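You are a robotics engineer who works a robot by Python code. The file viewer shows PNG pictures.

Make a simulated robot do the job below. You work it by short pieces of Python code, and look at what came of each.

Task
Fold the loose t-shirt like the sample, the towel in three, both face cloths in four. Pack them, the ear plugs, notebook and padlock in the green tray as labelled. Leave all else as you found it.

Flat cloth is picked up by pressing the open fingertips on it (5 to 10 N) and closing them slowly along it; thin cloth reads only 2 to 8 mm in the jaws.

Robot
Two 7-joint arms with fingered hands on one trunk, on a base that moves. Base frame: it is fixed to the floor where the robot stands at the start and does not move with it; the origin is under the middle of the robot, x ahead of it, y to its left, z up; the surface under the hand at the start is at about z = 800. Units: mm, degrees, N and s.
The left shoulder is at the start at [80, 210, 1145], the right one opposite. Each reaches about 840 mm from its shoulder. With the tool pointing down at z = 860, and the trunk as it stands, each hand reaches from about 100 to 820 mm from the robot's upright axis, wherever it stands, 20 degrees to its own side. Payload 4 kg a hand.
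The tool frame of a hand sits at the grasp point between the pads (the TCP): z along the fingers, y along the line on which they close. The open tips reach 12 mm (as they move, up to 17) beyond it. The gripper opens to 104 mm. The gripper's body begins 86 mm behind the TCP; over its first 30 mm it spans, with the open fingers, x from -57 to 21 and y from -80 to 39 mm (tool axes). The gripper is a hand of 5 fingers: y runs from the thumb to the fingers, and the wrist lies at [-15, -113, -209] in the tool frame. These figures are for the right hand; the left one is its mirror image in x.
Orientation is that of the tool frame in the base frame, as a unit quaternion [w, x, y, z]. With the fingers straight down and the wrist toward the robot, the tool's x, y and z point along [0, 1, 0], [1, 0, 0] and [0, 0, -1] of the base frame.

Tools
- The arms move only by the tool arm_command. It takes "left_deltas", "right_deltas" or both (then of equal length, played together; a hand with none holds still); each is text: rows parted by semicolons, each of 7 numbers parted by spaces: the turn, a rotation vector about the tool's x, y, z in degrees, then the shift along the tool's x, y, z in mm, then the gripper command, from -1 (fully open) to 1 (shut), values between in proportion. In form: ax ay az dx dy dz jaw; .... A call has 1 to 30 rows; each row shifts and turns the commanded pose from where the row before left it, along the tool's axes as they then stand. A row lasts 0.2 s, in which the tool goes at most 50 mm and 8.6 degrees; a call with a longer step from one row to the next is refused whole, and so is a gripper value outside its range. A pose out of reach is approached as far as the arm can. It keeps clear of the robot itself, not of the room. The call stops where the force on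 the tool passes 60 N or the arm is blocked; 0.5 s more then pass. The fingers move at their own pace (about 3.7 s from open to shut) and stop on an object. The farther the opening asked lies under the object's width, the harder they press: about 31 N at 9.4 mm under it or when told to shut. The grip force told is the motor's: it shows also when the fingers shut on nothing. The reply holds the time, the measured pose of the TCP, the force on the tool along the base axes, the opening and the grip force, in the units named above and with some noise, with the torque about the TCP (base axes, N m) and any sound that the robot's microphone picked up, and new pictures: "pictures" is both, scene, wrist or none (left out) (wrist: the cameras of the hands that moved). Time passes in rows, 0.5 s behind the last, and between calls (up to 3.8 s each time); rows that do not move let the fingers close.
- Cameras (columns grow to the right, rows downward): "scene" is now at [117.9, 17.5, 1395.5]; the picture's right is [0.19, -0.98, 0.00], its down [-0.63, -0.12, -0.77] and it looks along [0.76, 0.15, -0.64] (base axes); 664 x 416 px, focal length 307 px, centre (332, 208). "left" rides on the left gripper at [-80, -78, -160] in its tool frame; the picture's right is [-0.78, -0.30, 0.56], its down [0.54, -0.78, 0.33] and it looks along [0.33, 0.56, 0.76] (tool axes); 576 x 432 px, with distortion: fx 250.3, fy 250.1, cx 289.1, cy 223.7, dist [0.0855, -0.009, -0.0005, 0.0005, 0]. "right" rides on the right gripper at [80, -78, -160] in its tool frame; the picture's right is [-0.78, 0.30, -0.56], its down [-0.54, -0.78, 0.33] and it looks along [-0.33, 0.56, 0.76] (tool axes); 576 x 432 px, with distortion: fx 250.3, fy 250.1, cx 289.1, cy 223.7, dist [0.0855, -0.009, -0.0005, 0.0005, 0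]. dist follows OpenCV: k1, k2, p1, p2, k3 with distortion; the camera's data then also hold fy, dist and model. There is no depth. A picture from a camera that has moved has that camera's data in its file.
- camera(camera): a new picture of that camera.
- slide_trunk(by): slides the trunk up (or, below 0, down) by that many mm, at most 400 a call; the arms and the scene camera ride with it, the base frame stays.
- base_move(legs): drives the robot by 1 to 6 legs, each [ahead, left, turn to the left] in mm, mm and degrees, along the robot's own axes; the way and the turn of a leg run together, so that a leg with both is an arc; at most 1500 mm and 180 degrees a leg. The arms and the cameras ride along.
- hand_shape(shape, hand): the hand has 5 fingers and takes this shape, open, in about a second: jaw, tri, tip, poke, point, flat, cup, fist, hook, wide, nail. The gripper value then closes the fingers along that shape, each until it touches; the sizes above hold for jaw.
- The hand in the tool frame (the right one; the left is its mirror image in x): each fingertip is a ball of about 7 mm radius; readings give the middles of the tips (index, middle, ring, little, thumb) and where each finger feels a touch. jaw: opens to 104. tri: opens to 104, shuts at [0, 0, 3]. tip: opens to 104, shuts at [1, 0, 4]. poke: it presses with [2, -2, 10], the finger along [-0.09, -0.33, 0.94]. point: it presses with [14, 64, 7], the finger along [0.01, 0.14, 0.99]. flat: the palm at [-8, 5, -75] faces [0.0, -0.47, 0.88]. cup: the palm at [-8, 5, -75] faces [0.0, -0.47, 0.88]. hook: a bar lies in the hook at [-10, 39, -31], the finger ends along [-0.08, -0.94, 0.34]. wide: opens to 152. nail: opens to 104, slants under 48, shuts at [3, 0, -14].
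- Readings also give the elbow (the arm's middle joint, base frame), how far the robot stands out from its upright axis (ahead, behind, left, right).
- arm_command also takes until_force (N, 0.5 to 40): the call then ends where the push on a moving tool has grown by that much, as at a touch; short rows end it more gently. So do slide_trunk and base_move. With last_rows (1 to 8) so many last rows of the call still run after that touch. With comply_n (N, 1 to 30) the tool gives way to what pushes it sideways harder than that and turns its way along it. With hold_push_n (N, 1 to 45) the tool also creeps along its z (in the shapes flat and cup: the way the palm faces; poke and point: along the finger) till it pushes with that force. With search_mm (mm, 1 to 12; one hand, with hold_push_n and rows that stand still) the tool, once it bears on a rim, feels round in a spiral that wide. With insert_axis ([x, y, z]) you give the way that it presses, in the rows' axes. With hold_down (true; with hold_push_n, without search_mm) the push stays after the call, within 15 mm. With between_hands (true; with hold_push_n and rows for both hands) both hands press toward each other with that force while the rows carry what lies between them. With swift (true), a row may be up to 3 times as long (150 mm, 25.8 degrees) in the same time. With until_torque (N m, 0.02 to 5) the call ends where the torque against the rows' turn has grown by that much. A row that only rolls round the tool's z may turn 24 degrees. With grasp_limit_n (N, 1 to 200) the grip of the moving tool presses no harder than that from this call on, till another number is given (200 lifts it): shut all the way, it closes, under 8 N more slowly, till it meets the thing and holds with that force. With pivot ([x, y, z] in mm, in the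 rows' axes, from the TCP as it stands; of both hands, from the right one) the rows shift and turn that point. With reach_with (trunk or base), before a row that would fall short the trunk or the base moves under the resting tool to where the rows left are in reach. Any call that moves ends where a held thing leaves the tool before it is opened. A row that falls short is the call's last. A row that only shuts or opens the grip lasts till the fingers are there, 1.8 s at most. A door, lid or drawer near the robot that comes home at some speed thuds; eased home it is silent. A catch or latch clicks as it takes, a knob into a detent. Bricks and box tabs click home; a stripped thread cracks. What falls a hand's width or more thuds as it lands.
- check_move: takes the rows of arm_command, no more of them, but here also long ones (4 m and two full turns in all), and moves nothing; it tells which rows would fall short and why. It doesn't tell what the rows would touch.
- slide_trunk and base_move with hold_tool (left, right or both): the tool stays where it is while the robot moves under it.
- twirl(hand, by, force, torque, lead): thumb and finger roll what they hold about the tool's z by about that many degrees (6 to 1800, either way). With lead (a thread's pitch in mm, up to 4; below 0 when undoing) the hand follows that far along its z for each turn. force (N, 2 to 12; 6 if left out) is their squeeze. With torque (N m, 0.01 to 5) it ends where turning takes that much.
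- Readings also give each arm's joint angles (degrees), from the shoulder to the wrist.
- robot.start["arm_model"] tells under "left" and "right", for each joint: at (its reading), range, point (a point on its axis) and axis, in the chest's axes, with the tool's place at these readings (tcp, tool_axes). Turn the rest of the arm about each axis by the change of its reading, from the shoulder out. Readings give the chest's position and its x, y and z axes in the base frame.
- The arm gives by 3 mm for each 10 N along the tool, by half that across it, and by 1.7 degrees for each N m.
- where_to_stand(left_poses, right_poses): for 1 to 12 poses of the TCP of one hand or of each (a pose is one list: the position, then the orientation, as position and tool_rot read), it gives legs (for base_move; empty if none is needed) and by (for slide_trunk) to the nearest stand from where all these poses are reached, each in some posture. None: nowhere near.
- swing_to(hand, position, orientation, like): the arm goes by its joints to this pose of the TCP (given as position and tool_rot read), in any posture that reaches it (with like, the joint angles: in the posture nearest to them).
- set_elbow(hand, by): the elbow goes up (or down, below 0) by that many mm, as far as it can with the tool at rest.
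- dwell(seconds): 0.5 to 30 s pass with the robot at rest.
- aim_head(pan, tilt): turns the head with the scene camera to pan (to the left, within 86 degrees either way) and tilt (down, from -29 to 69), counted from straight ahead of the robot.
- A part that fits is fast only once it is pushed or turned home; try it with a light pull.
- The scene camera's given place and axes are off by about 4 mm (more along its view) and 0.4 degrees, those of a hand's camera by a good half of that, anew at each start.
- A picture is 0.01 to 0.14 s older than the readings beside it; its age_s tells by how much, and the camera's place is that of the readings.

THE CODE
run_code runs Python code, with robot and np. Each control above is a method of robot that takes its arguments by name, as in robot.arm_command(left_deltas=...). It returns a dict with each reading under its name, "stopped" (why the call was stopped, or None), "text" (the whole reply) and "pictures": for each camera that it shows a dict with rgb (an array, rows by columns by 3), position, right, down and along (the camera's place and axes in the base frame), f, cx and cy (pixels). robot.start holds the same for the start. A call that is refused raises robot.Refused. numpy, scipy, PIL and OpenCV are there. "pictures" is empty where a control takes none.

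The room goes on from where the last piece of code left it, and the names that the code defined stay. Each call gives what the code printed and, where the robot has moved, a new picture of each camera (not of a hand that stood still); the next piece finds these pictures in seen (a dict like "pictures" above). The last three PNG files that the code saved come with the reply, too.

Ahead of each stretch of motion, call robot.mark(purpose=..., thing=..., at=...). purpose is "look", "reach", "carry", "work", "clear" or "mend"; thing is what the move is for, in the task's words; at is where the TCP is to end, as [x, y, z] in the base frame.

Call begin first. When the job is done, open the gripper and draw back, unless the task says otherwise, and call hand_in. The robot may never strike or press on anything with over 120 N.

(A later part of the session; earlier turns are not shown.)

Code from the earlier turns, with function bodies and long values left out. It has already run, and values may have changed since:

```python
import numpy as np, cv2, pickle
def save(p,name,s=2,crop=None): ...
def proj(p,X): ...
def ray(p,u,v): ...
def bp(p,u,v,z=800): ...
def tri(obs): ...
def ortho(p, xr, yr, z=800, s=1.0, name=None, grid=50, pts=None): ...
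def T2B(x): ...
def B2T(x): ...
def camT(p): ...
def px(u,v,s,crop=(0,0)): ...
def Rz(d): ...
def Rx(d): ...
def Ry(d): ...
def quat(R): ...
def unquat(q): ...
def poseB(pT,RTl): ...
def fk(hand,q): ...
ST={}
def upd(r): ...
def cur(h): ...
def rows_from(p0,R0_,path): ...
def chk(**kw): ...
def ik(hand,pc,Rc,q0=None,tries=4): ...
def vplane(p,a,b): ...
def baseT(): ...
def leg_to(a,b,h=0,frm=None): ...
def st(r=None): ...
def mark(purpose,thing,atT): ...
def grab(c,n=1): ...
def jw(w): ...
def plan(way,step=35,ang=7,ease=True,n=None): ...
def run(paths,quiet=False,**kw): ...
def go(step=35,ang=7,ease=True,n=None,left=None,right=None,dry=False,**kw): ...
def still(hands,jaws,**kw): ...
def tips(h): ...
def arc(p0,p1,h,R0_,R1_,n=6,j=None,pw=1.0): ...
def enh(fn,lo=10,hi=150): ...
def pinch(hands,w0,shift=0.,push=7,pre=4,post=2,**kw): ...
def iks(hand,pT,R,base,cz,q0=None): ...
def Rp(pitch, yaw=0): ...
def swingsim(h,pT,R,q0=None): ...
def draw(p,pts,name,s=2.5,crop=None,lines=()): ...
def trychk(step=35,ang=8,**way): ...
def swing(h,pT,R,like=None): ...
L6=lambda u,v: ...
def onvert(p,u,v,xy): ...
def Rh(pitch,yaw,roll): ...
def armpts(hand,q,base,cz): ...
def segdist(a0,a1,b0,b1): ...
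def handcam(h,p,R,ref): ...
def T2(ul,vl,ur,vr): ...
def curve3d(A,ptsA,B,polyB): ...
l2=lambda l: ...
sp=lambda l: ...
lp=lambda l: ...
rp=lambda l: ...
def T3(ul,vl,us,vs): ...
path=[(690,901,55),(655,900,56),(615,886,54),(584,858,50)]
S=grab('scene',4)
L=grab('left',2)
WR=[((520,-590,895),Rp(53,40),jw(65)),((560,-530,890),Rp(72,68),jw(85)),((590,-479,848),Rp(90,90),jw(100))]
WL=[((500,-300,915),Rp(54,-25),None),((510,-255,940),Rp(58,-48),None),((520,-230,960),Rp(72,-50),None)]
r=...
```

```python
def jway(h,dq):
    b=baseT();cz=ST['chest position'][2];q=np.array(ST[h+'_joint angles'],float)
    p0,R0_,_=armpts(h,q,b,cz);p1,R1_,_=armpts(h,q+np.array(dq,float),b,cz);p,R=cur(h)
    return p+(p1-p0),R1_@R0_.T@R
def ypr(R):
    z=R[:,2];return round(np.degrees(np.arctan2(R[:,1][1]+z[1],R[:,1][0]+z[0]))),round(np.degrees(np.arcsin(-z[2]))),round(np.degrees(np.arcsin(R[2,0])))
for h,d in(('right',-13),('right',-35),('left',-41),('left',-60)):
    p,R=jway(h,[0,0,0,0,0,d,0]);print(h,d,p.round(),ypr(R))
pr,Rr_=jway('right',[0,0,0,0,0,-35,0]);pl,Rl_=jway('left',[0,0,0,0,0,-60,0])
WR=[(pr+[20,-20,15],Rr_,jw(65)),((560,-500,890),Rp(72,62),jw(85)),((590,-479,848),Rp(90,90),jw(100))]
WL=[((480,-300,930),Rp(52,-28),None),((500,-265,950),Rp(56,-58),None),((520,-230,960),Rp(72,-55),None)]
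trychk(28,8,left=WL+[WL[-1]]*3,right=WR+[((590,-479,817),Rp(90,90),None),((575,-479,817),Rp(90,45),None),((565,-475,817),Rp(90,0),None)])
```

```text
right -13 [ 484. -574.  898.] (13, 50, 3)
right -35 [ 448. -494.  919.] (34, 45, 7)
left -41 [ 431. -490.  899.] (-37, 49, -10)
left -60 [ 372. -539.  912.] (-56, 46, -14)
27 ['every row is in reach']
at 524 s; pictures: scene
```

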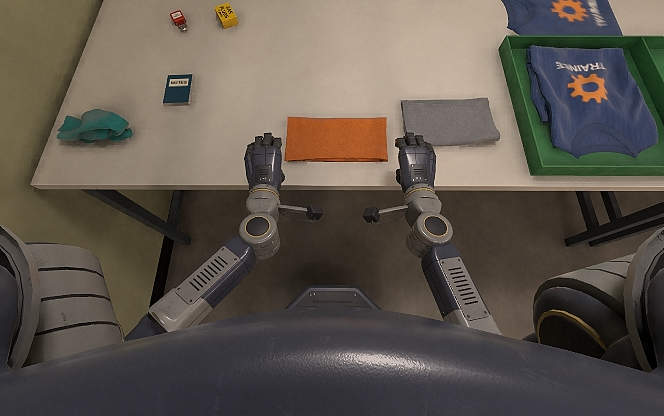

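```python
mark('work','face cloth',(565,-475,817))
r=go(left=WL,right=WR,step=28,ang=8)
if r:
    r=go(right=[((590,-479,815),Rp(90,90),None)],step=6,until_force=5,ease=False)
    p,R=cur('right')
    r=go(right=[((578,-477,p[2]),Rp(90,45),None),((566,-470,p[2]),Rp(90,0),None)],step=10,ang=6,hold_push_n=5)
    S=grab('scene',3);Rr=grab('right',2);L=grab('left',2)
    ortho(S,(380,780),(-700,-250),808,2.2,'o.png')
```

```text
left [ 520.1 -229.1  960.2] rv [ -8.8 -16.6 -54. ] F [ 0.5 -0.3 -2.3] w 49.1 gf 0.0 elb [ 142.    4. 1159.] q [-102, -60, 82, 87, 109, -46, -65]
right [ 590.8 -478.2  847.7] rv [-0.3 -0.  89.9] F [-0.4  2.8 -1.5] w 95.5 gf 0.1 elb [ 304. -579. 1098.] q [-23, 49, 42, 36, 6, -81, -97]
base [  29.  -466.6    0. ] chest z 1304.8 t 528.7
left [ 519.9 -230.   960.5] rv [ -8.6 -16.7 -54. ] F [ 0.7  0.4 -2.3] w 49.1 gf 0.1 elb [ 143.    3. 1159.] q [-102, -60, 82, 87, 109, -46, -65]
right [ 590.3 -478.7  816.8] rv [-0.2 -0.3 89.8] F [-0.4  2.1  2.2] w 95.3 gf 0.1 elb [ 310. -588. 1099.] q [-20, 50, 41, 29, 7, -75, -100]
base [  29.  -466.6    0. ] chest z 1304.9 t 530.5
left [ 520.  -230.   960.4] rv [ -8.8 -16.6 -54. ] F [ 0.7  0.3 -2.4] w 49.1 gf 0.1 elb [ 144.    3. 1159.] q [-102, -60, 82, 87, 109, -46, -65]
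right [ 566.9 -468.8  816.6] rv [ 0.1 -0.2  0.6] F [0.7 3.2 4. ] w 92.5 gf 0.0 elb [ 156. -540. 1042.] q [-64, 31, 60, 66, -35, -47, 16]
base [  29.  -466.6    0. ] chest z 1304.9 t 534.2
at 535 s; pictures: scene, right, left, o.png
```

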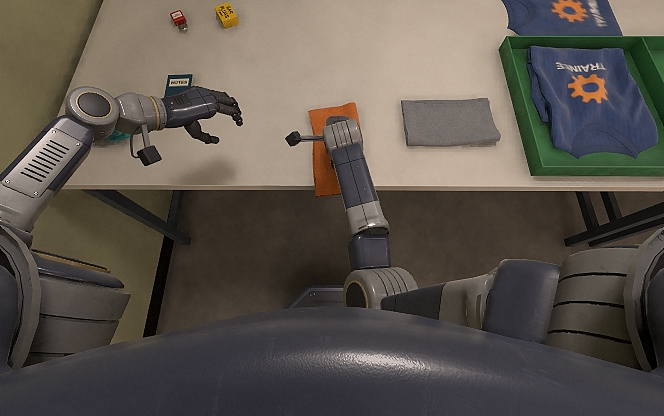

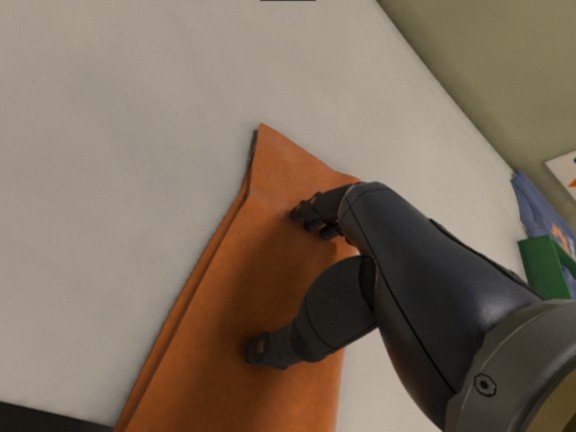

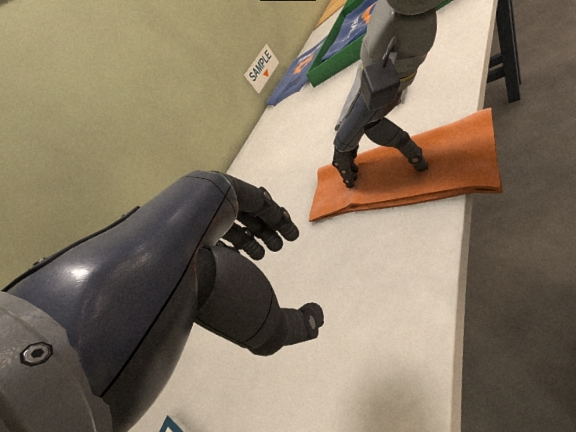

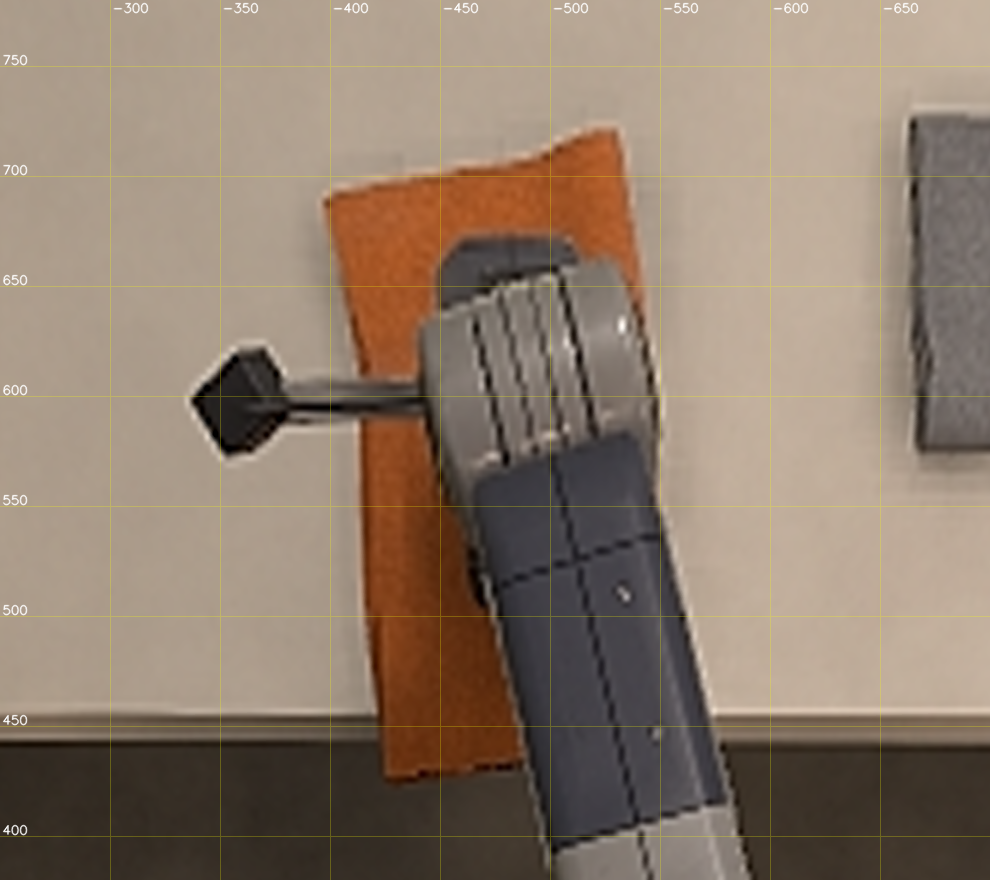

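```python
p,R=cur('right')
r=go(right=[((565,-470,p[2]),Rp(90,-5),None)],step=10,ang=2,hold_push_n=5,quiet=True)
RRt=Rp(31,0)
WR=[((562,-472,850),Rp(88,-5),jw(90)),((450,-480,880),Rp(62,-4),jw(64)),((385,-484,808),RRt,jw(56))]
mark('reach','face cloth',(385,-484,808))
r=go(right=WR,step=28,ang=7)
S=grab('scene',3);Rr=grab('right',2);L=grab('left',2)
ortho(S,(380,780),(-700,-250),808,2.2,'o.png');save(L,'l.png',4,(290,80,540,260))
draw(Rr,[],'r.png',4,(80,130,400,350),[((458,-300,800),(458,-700,800),(255,0,0)),((458,-300,775),(458,-700,775),(0,0,255))])
```

```text
left [ 520.  -230.1  960.3] rv [ -8.8 -16.6 -54. ] F [ 1.6  0.4 -1.9] w 49.1 gf 0.0 elb [ 144.    3. 1159.] q [-102, -60, 82, 87, 109, -46, -65]
right [ 383.2 -485.2  805.8] rv [ -0.1 -58.3  -0.4] F [ 2.7  3.  -1. ] w 56.0 gf 0.1 elb [ 106. -730. 1009.] q [-90, -6, 8, 53, -99, -87, 134]
base [  29.  -466.6    0. ] chest z 1305.4 t 541.8
at 542 s; pictures: scene, right, o.png, l.png, r.png
```

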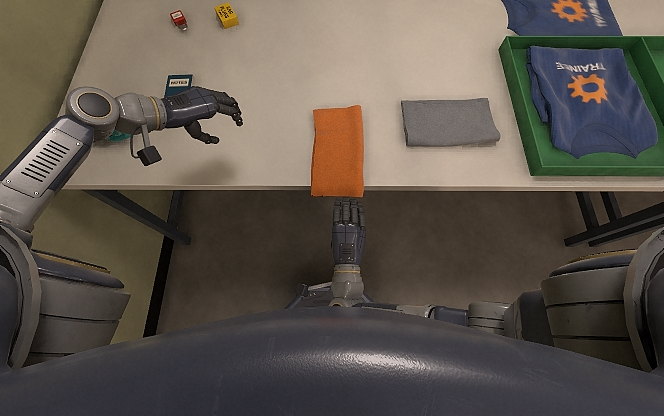

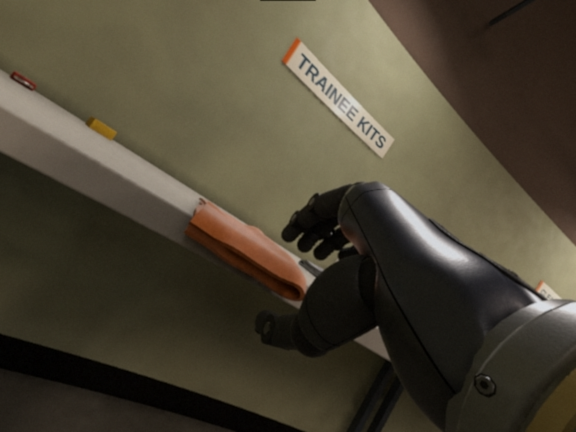

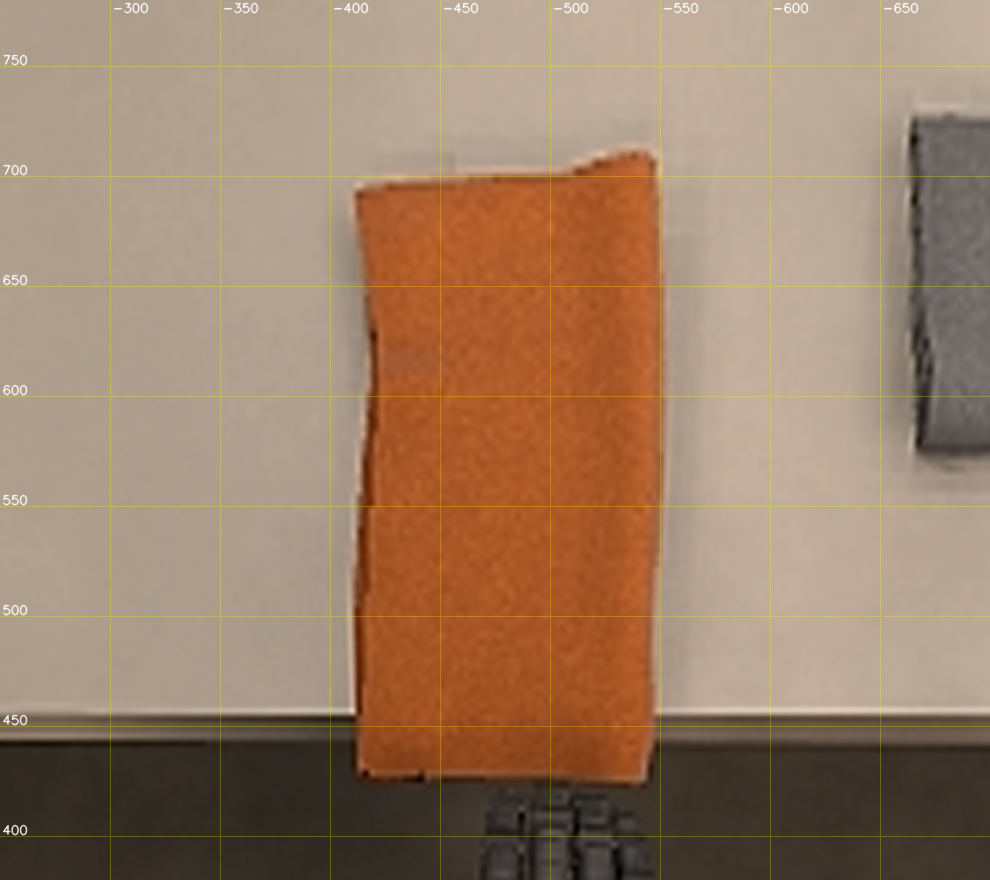

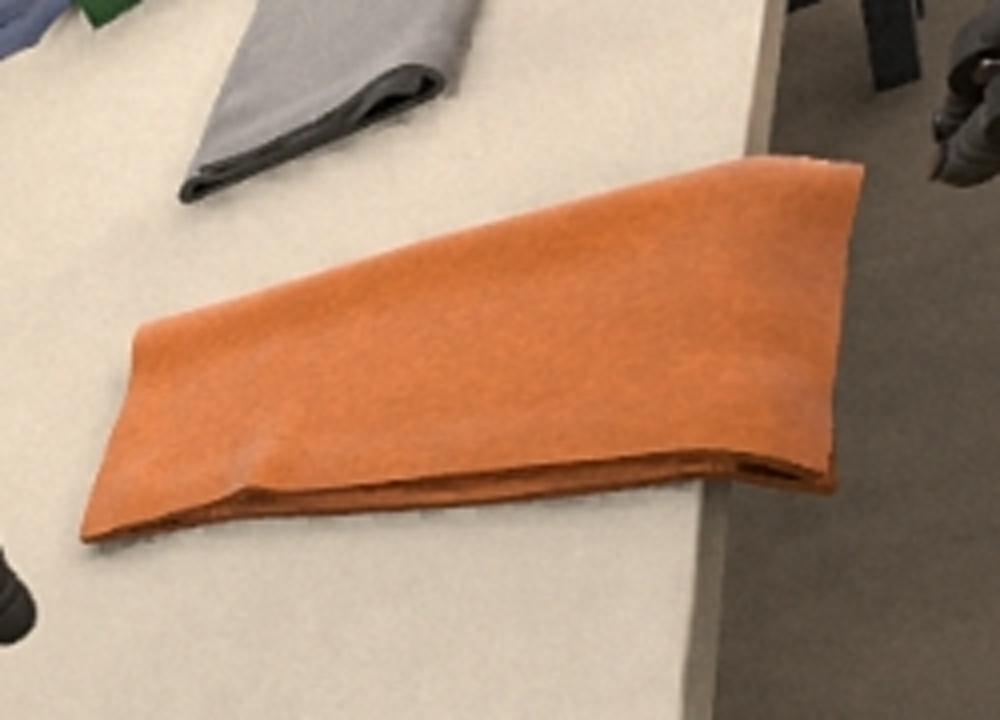

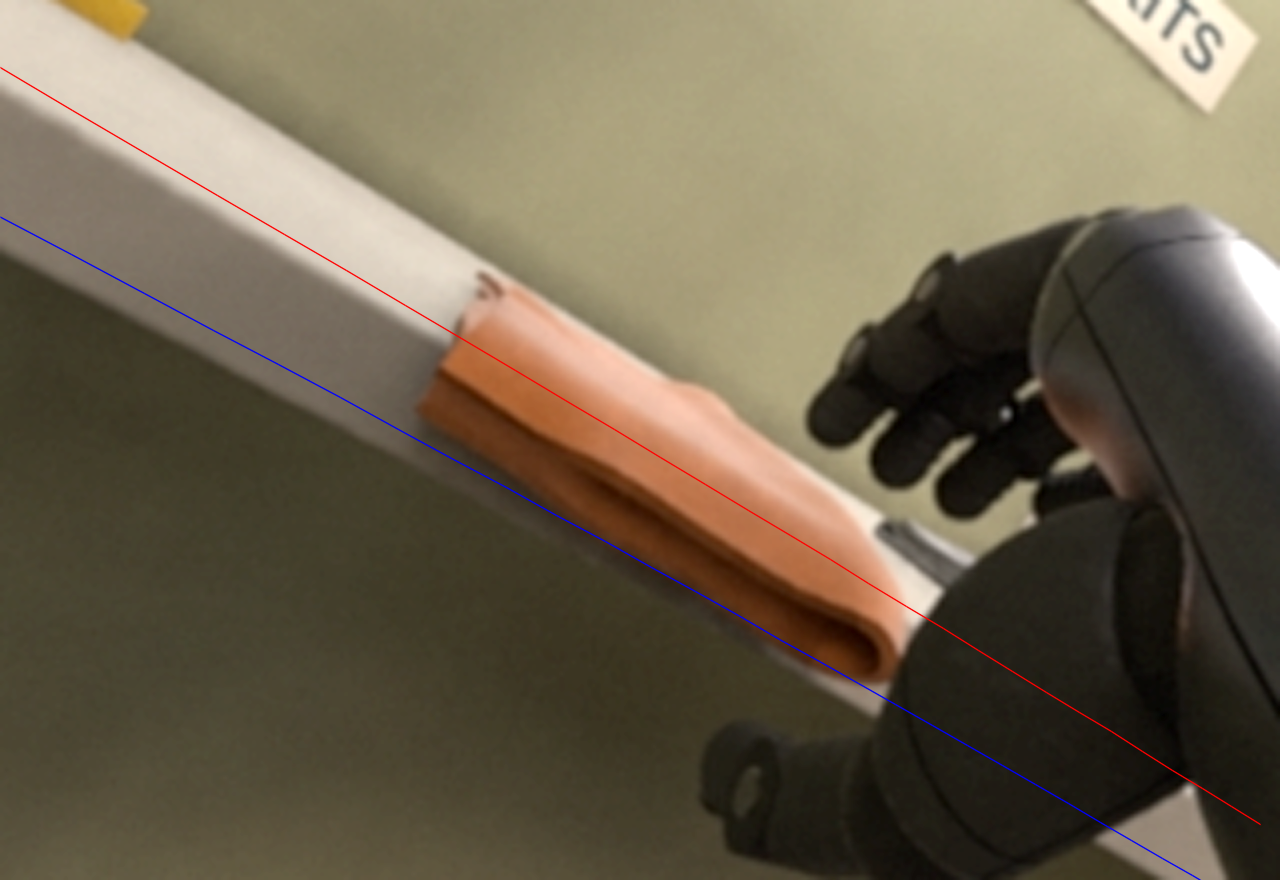

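```python
mark('reach','face cloth',(456,-477,823))
r=go(right=[((420,-479,800),RRt,jw(64)),((464,-477,800),RRt,jw(64))],step=20,quiet=True)
r=go(right=[((461,-477,832),RRt,jw(50)),((465,-477,839),RRt,jw(46))],step=9,quiet=True)
Rr=grab('right',2);save(Rr,'r0.png',4,(136,180,376,380));enh('r0.png',5,150)
r=go(right=[((456,-477,824),RRt,1.)],n=7,ease=False,grasp_limit_n=20,quiet=True)
r=still(['right'],[1,1])
Rr=grab('right',2);save(Rr,'r.png',4,(136,180,376,380));enh('r.png',5,150)
L=grab('left',2);save(L,'l.png',4,(290,80,576,290))
```

```text
left [ 520.1 -230.   960.3] rv [ -8.8 -16.6 -54. ] F [ 1.5  0.6 -1.9] w 49.1 gf 0.0 elb [ 144.    3. 1159.] q [-102, -60, 82, 87, 109, -46, -65]
right [ 455.9 -477.1  823.7] rv [ -0.3 -59.3  -0.1] F [ 2.2  2.7 -2.6] w 0.0 gf 19.7 elb [  97. -707. 1007.] q [-80, -2, 18, 53, -113, -72, 134]
base [  29.  -466.6    0. ] chest z 1305.4 t 547.8
at 548 s; pictures: scene, right, r0.png, r.png, l.png
```

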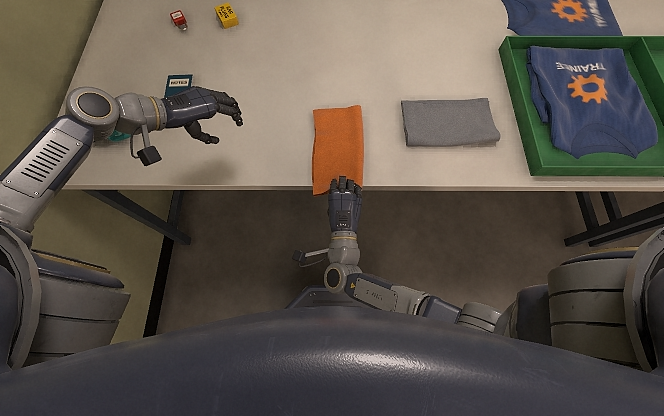

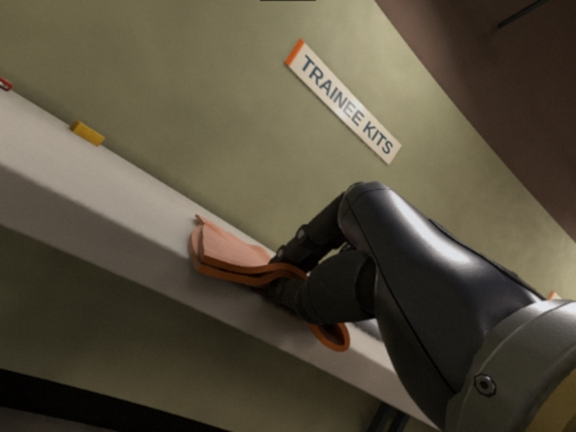

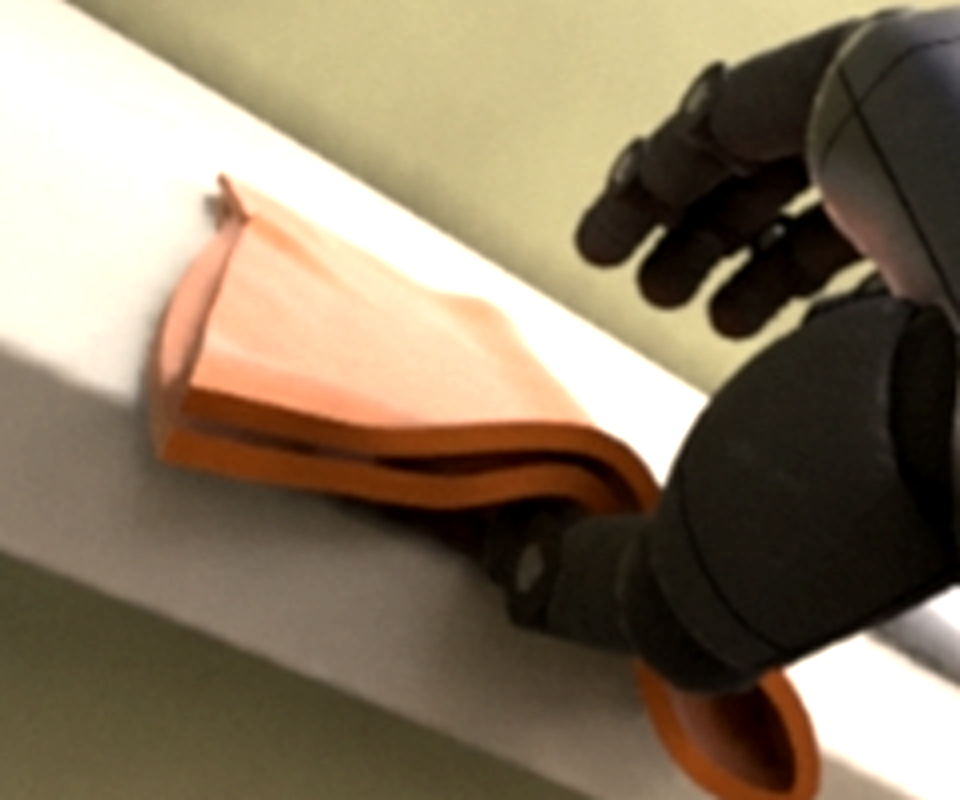

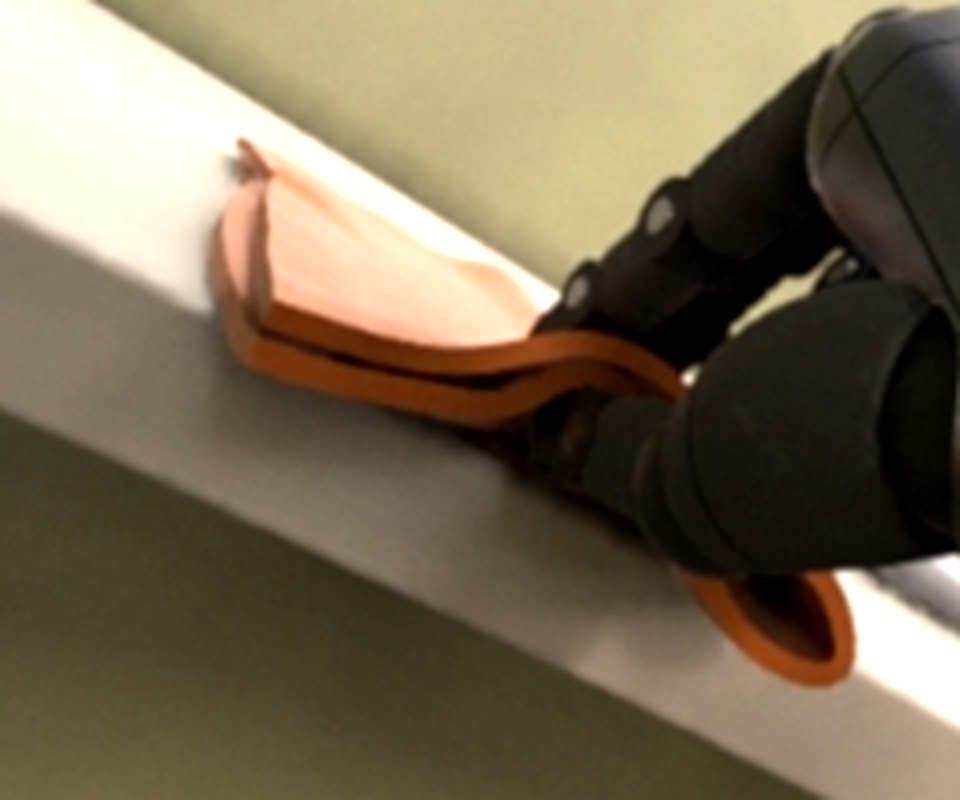

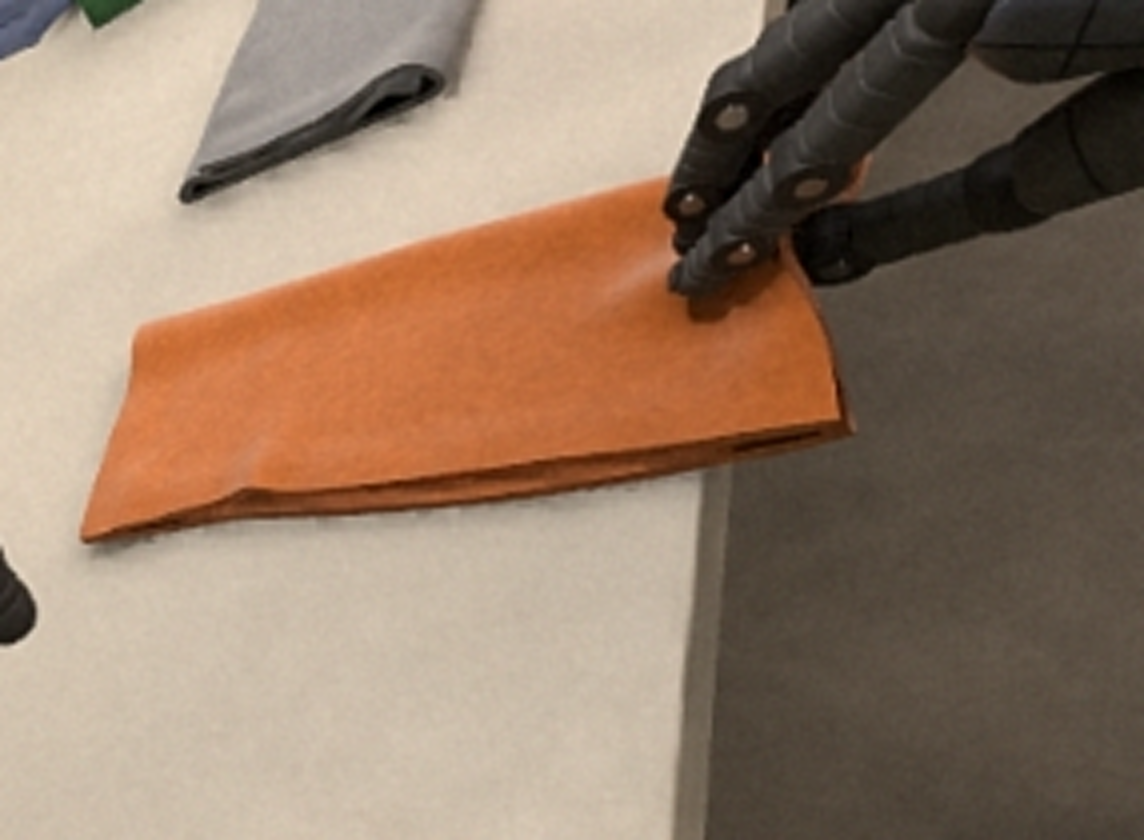

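```python
path=[(476,862,42),(512,896,55),(562,912,70)]
WR=[((a,-477,z),Rp(pt,0),None) for a,z,pt in path]
mark('work','face cloth',(672,-477,838))
r=go(right=WR,step=16,ang=5)
L=grab('left',2);save(L,'l.png',4,(290,20,576,290));S=grab('scene',3);ortho(S,(380,780),(-700,-250),808,2.2,'o.png')
```

```text
left [ 519.9 -230.2  960.5] rv [ -8.6 -16.7 -54. ] F [ 1.5  0.5 -2.1] w 49.1 gf 0.0 elb [ 143.    3. 1159.] q [-102, -60, 82, 87, 109, -46, -65]
right [ 562.1 -477.3  912.2] rv [ -0.1 -20.    0.2] F [-0.4  1.4 -3.6] w 0.0 gf 20.4 elb [ 121. -630. 1008.] q [-62, 12, 34, 88, -38, -49, 38]
base [  29.  -466.6    0. ] chest z 1304.8 t 550.6
at 551 s; pictures: scene, right, l.png, o.png
```

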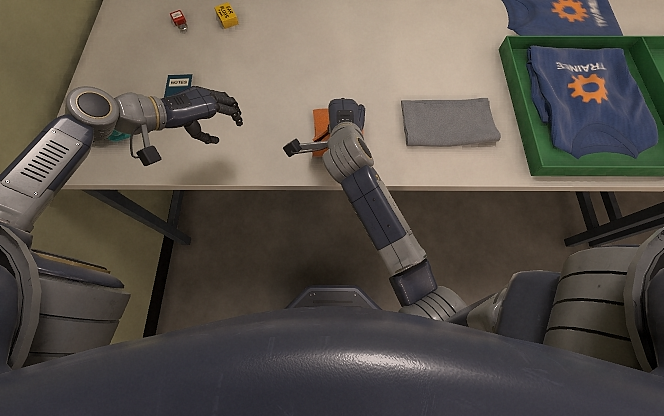

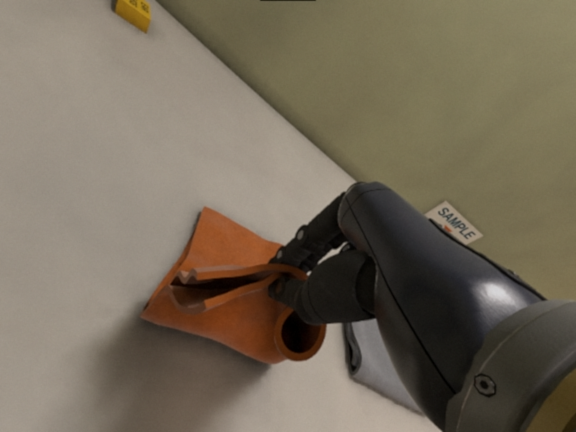

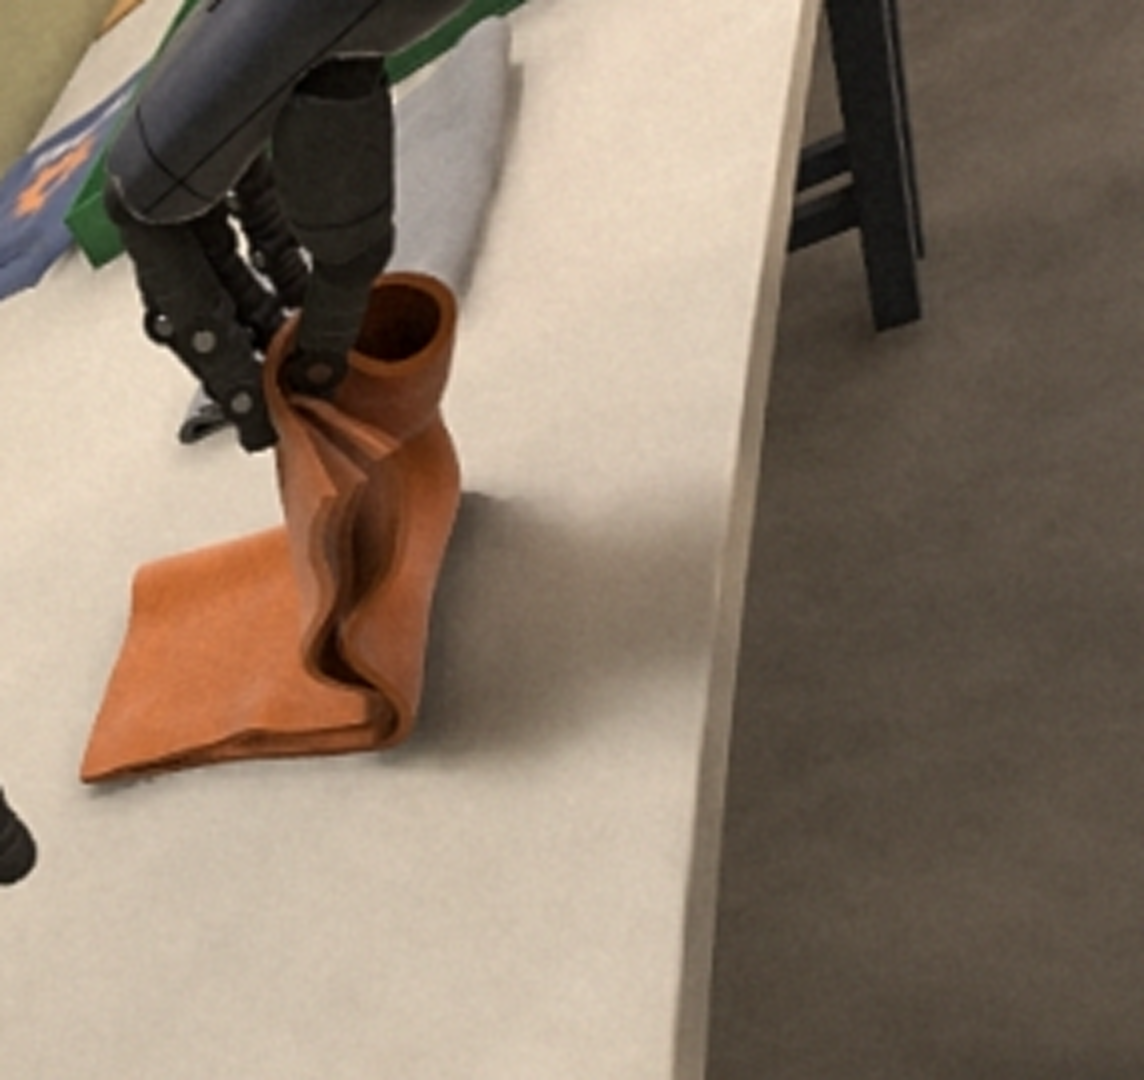

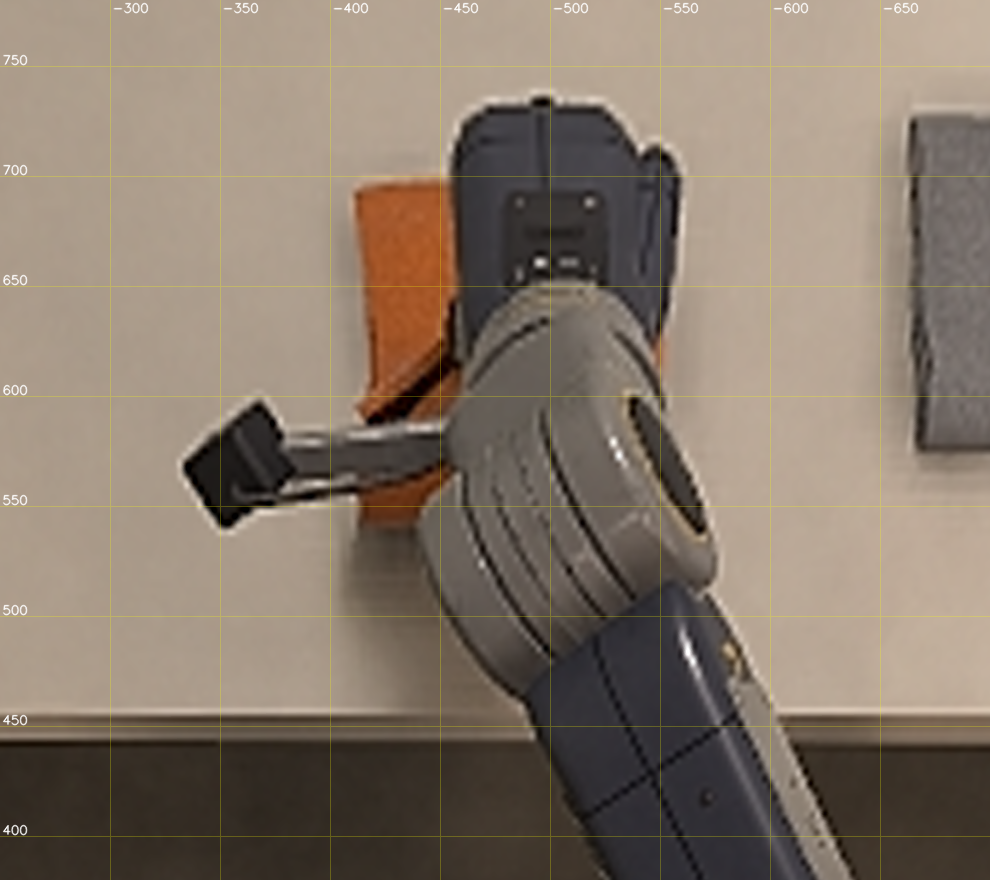

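```python
r=go(right=[((570,-477,934),Rp(78,0),None)],step=10,ang=3)
L=grab('left',2);save(L,'l.png',4,(290,20,576,290));S=grab('scene',3);ortho(S,(380,780),(-700,-250),808,2.2,'o.png');Rr=grab('right',2);save(Rr,'r.png',4,(120,180,380,400));enh('r.png',5,150)
```

```text
left [ 520.  -230.2  960.4] rv [ -8.8 -16.6 -54. ] F [ 1.5  0.6 -1.9] w 49.1 gf 0.1 elb [ 143.    3. 1159.] q [-102, -60, 82, 87, 109, -46, -65]
right [ 569.9 -476.5  934.7] rv [  0.  -11.8  -0.1] F [ 0.3  1.5 -0.2] w 0.0 gf 20.3 elb [ 149. -594. 1019.] q [-58, 21, 35, 88, -31, -60, 25]
base [  29.  -466.6    0. ] chest z 1304.8 t 552.7
at 553 s; pictures: scene, right, l.png, o.png, r.png
```

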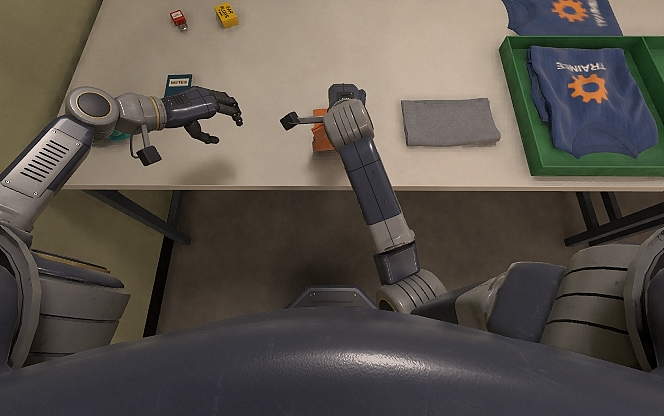

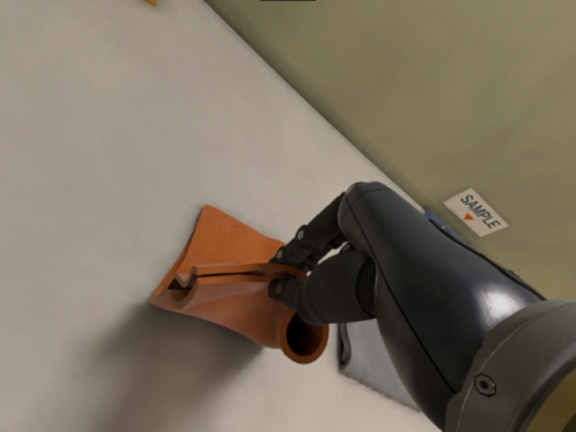

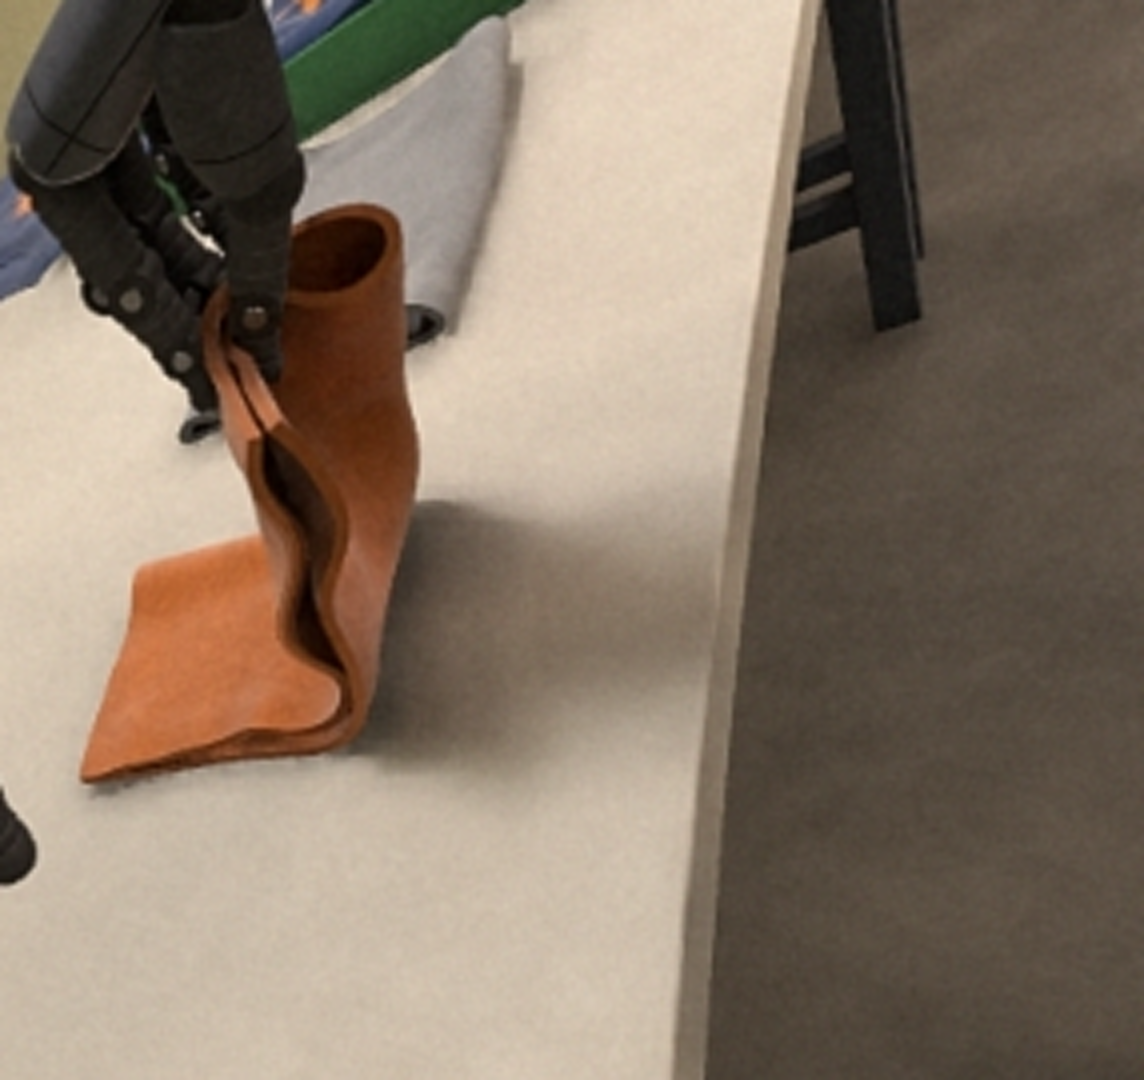

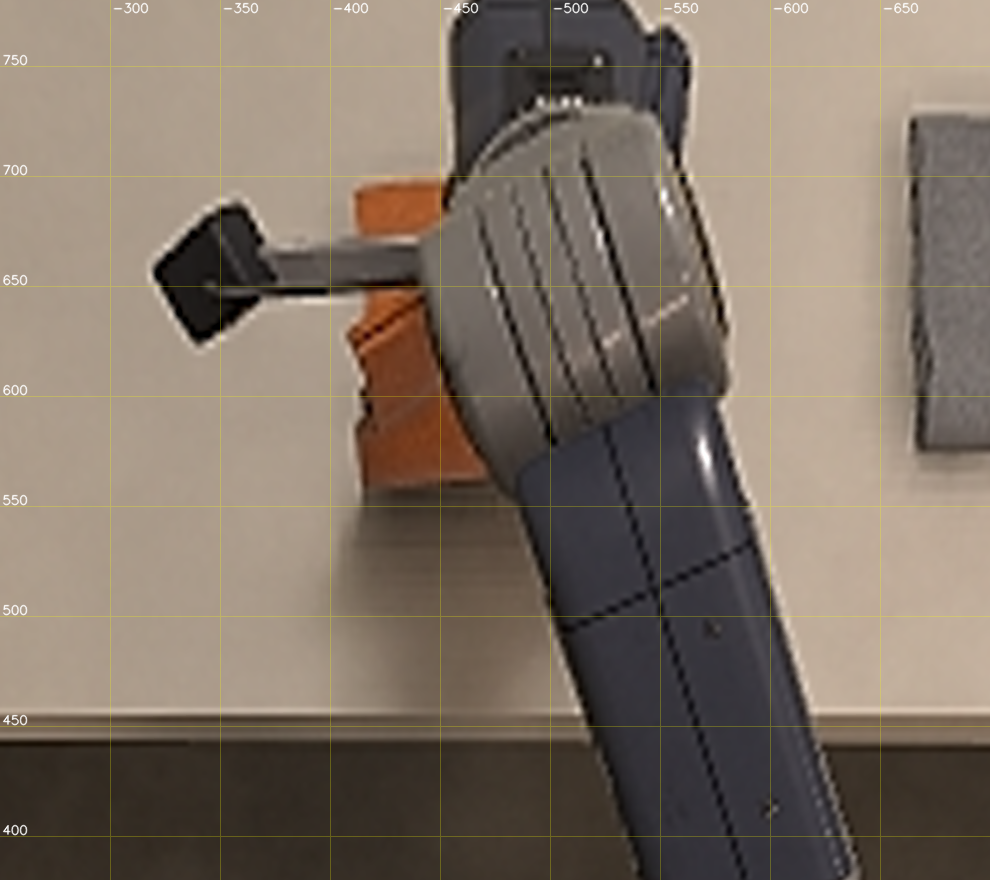

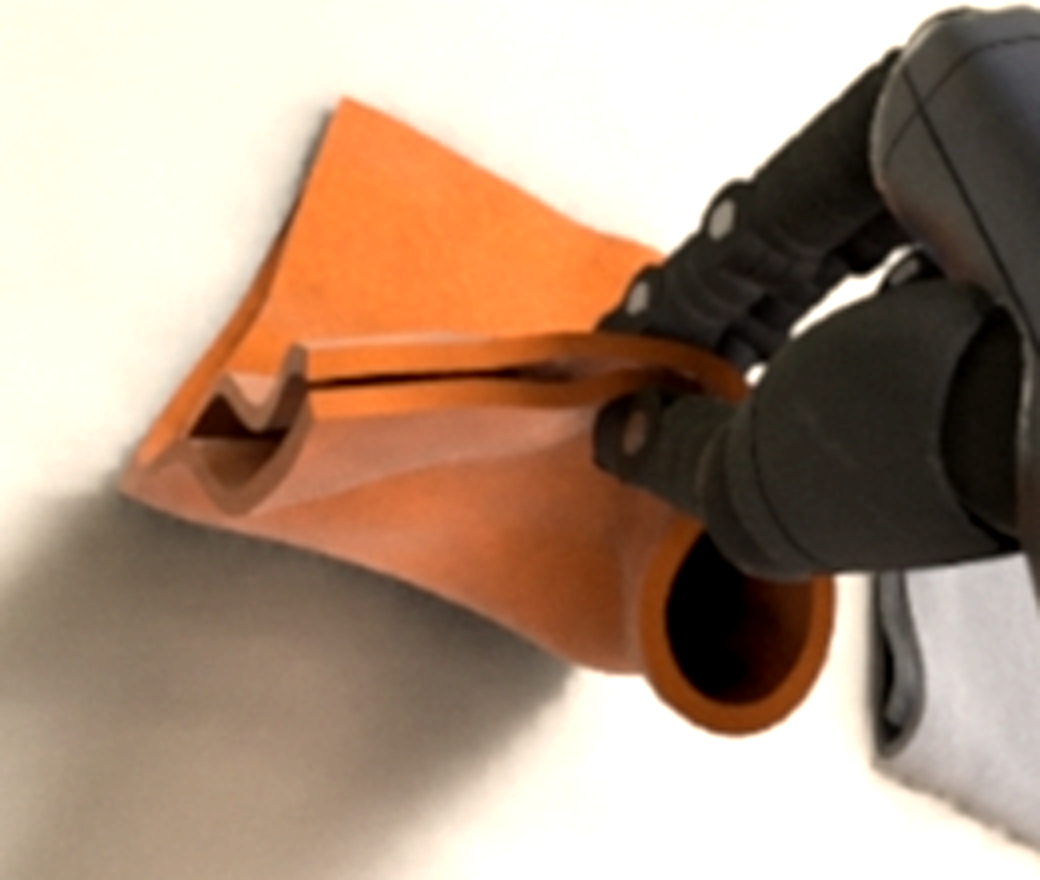

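```python
path=[(622,918,88),(663,882,96),(679,843,102)]
WR=[((a,-478,z),Rp(pt,0),None) for a,z,pt in path]
r=go(right=WR,step=16,ang=5)
L=grab('left',2);save(L,'l.png',5,(280,60,480,260));Rr=grab('right',2);save(Rr,'r.png',4,(120,150,400,432));enh('r.png',5,150);ortho(Rr,(500,750),(-620,-350),815,3,'o.png')
```

```text
left [ 520.1 -230.   960.3] rv [ -8.8 -16.6 -54. ] F [ 1.2  0.5 -1.9] w 49.1 gf 0.0 elb [ 143.    3. 1159.] q [-102, -60, 82, 87, 109, -46, -65]
right [ 678.5 -477.3  842.7] rv [ 0.2 11.7  0.2] F [ 0.7  3.  -2. ] w 0.0 gf 20.0 elb [ 318. -558. 1124.] q [-27, 56, 33, 24, -35, -52, 17]
base [  29.  -466.6    0. ] chest z 1304.8 t 556.6
at 557 s; pictures: scene, right, l.png, r.png, o.png
```

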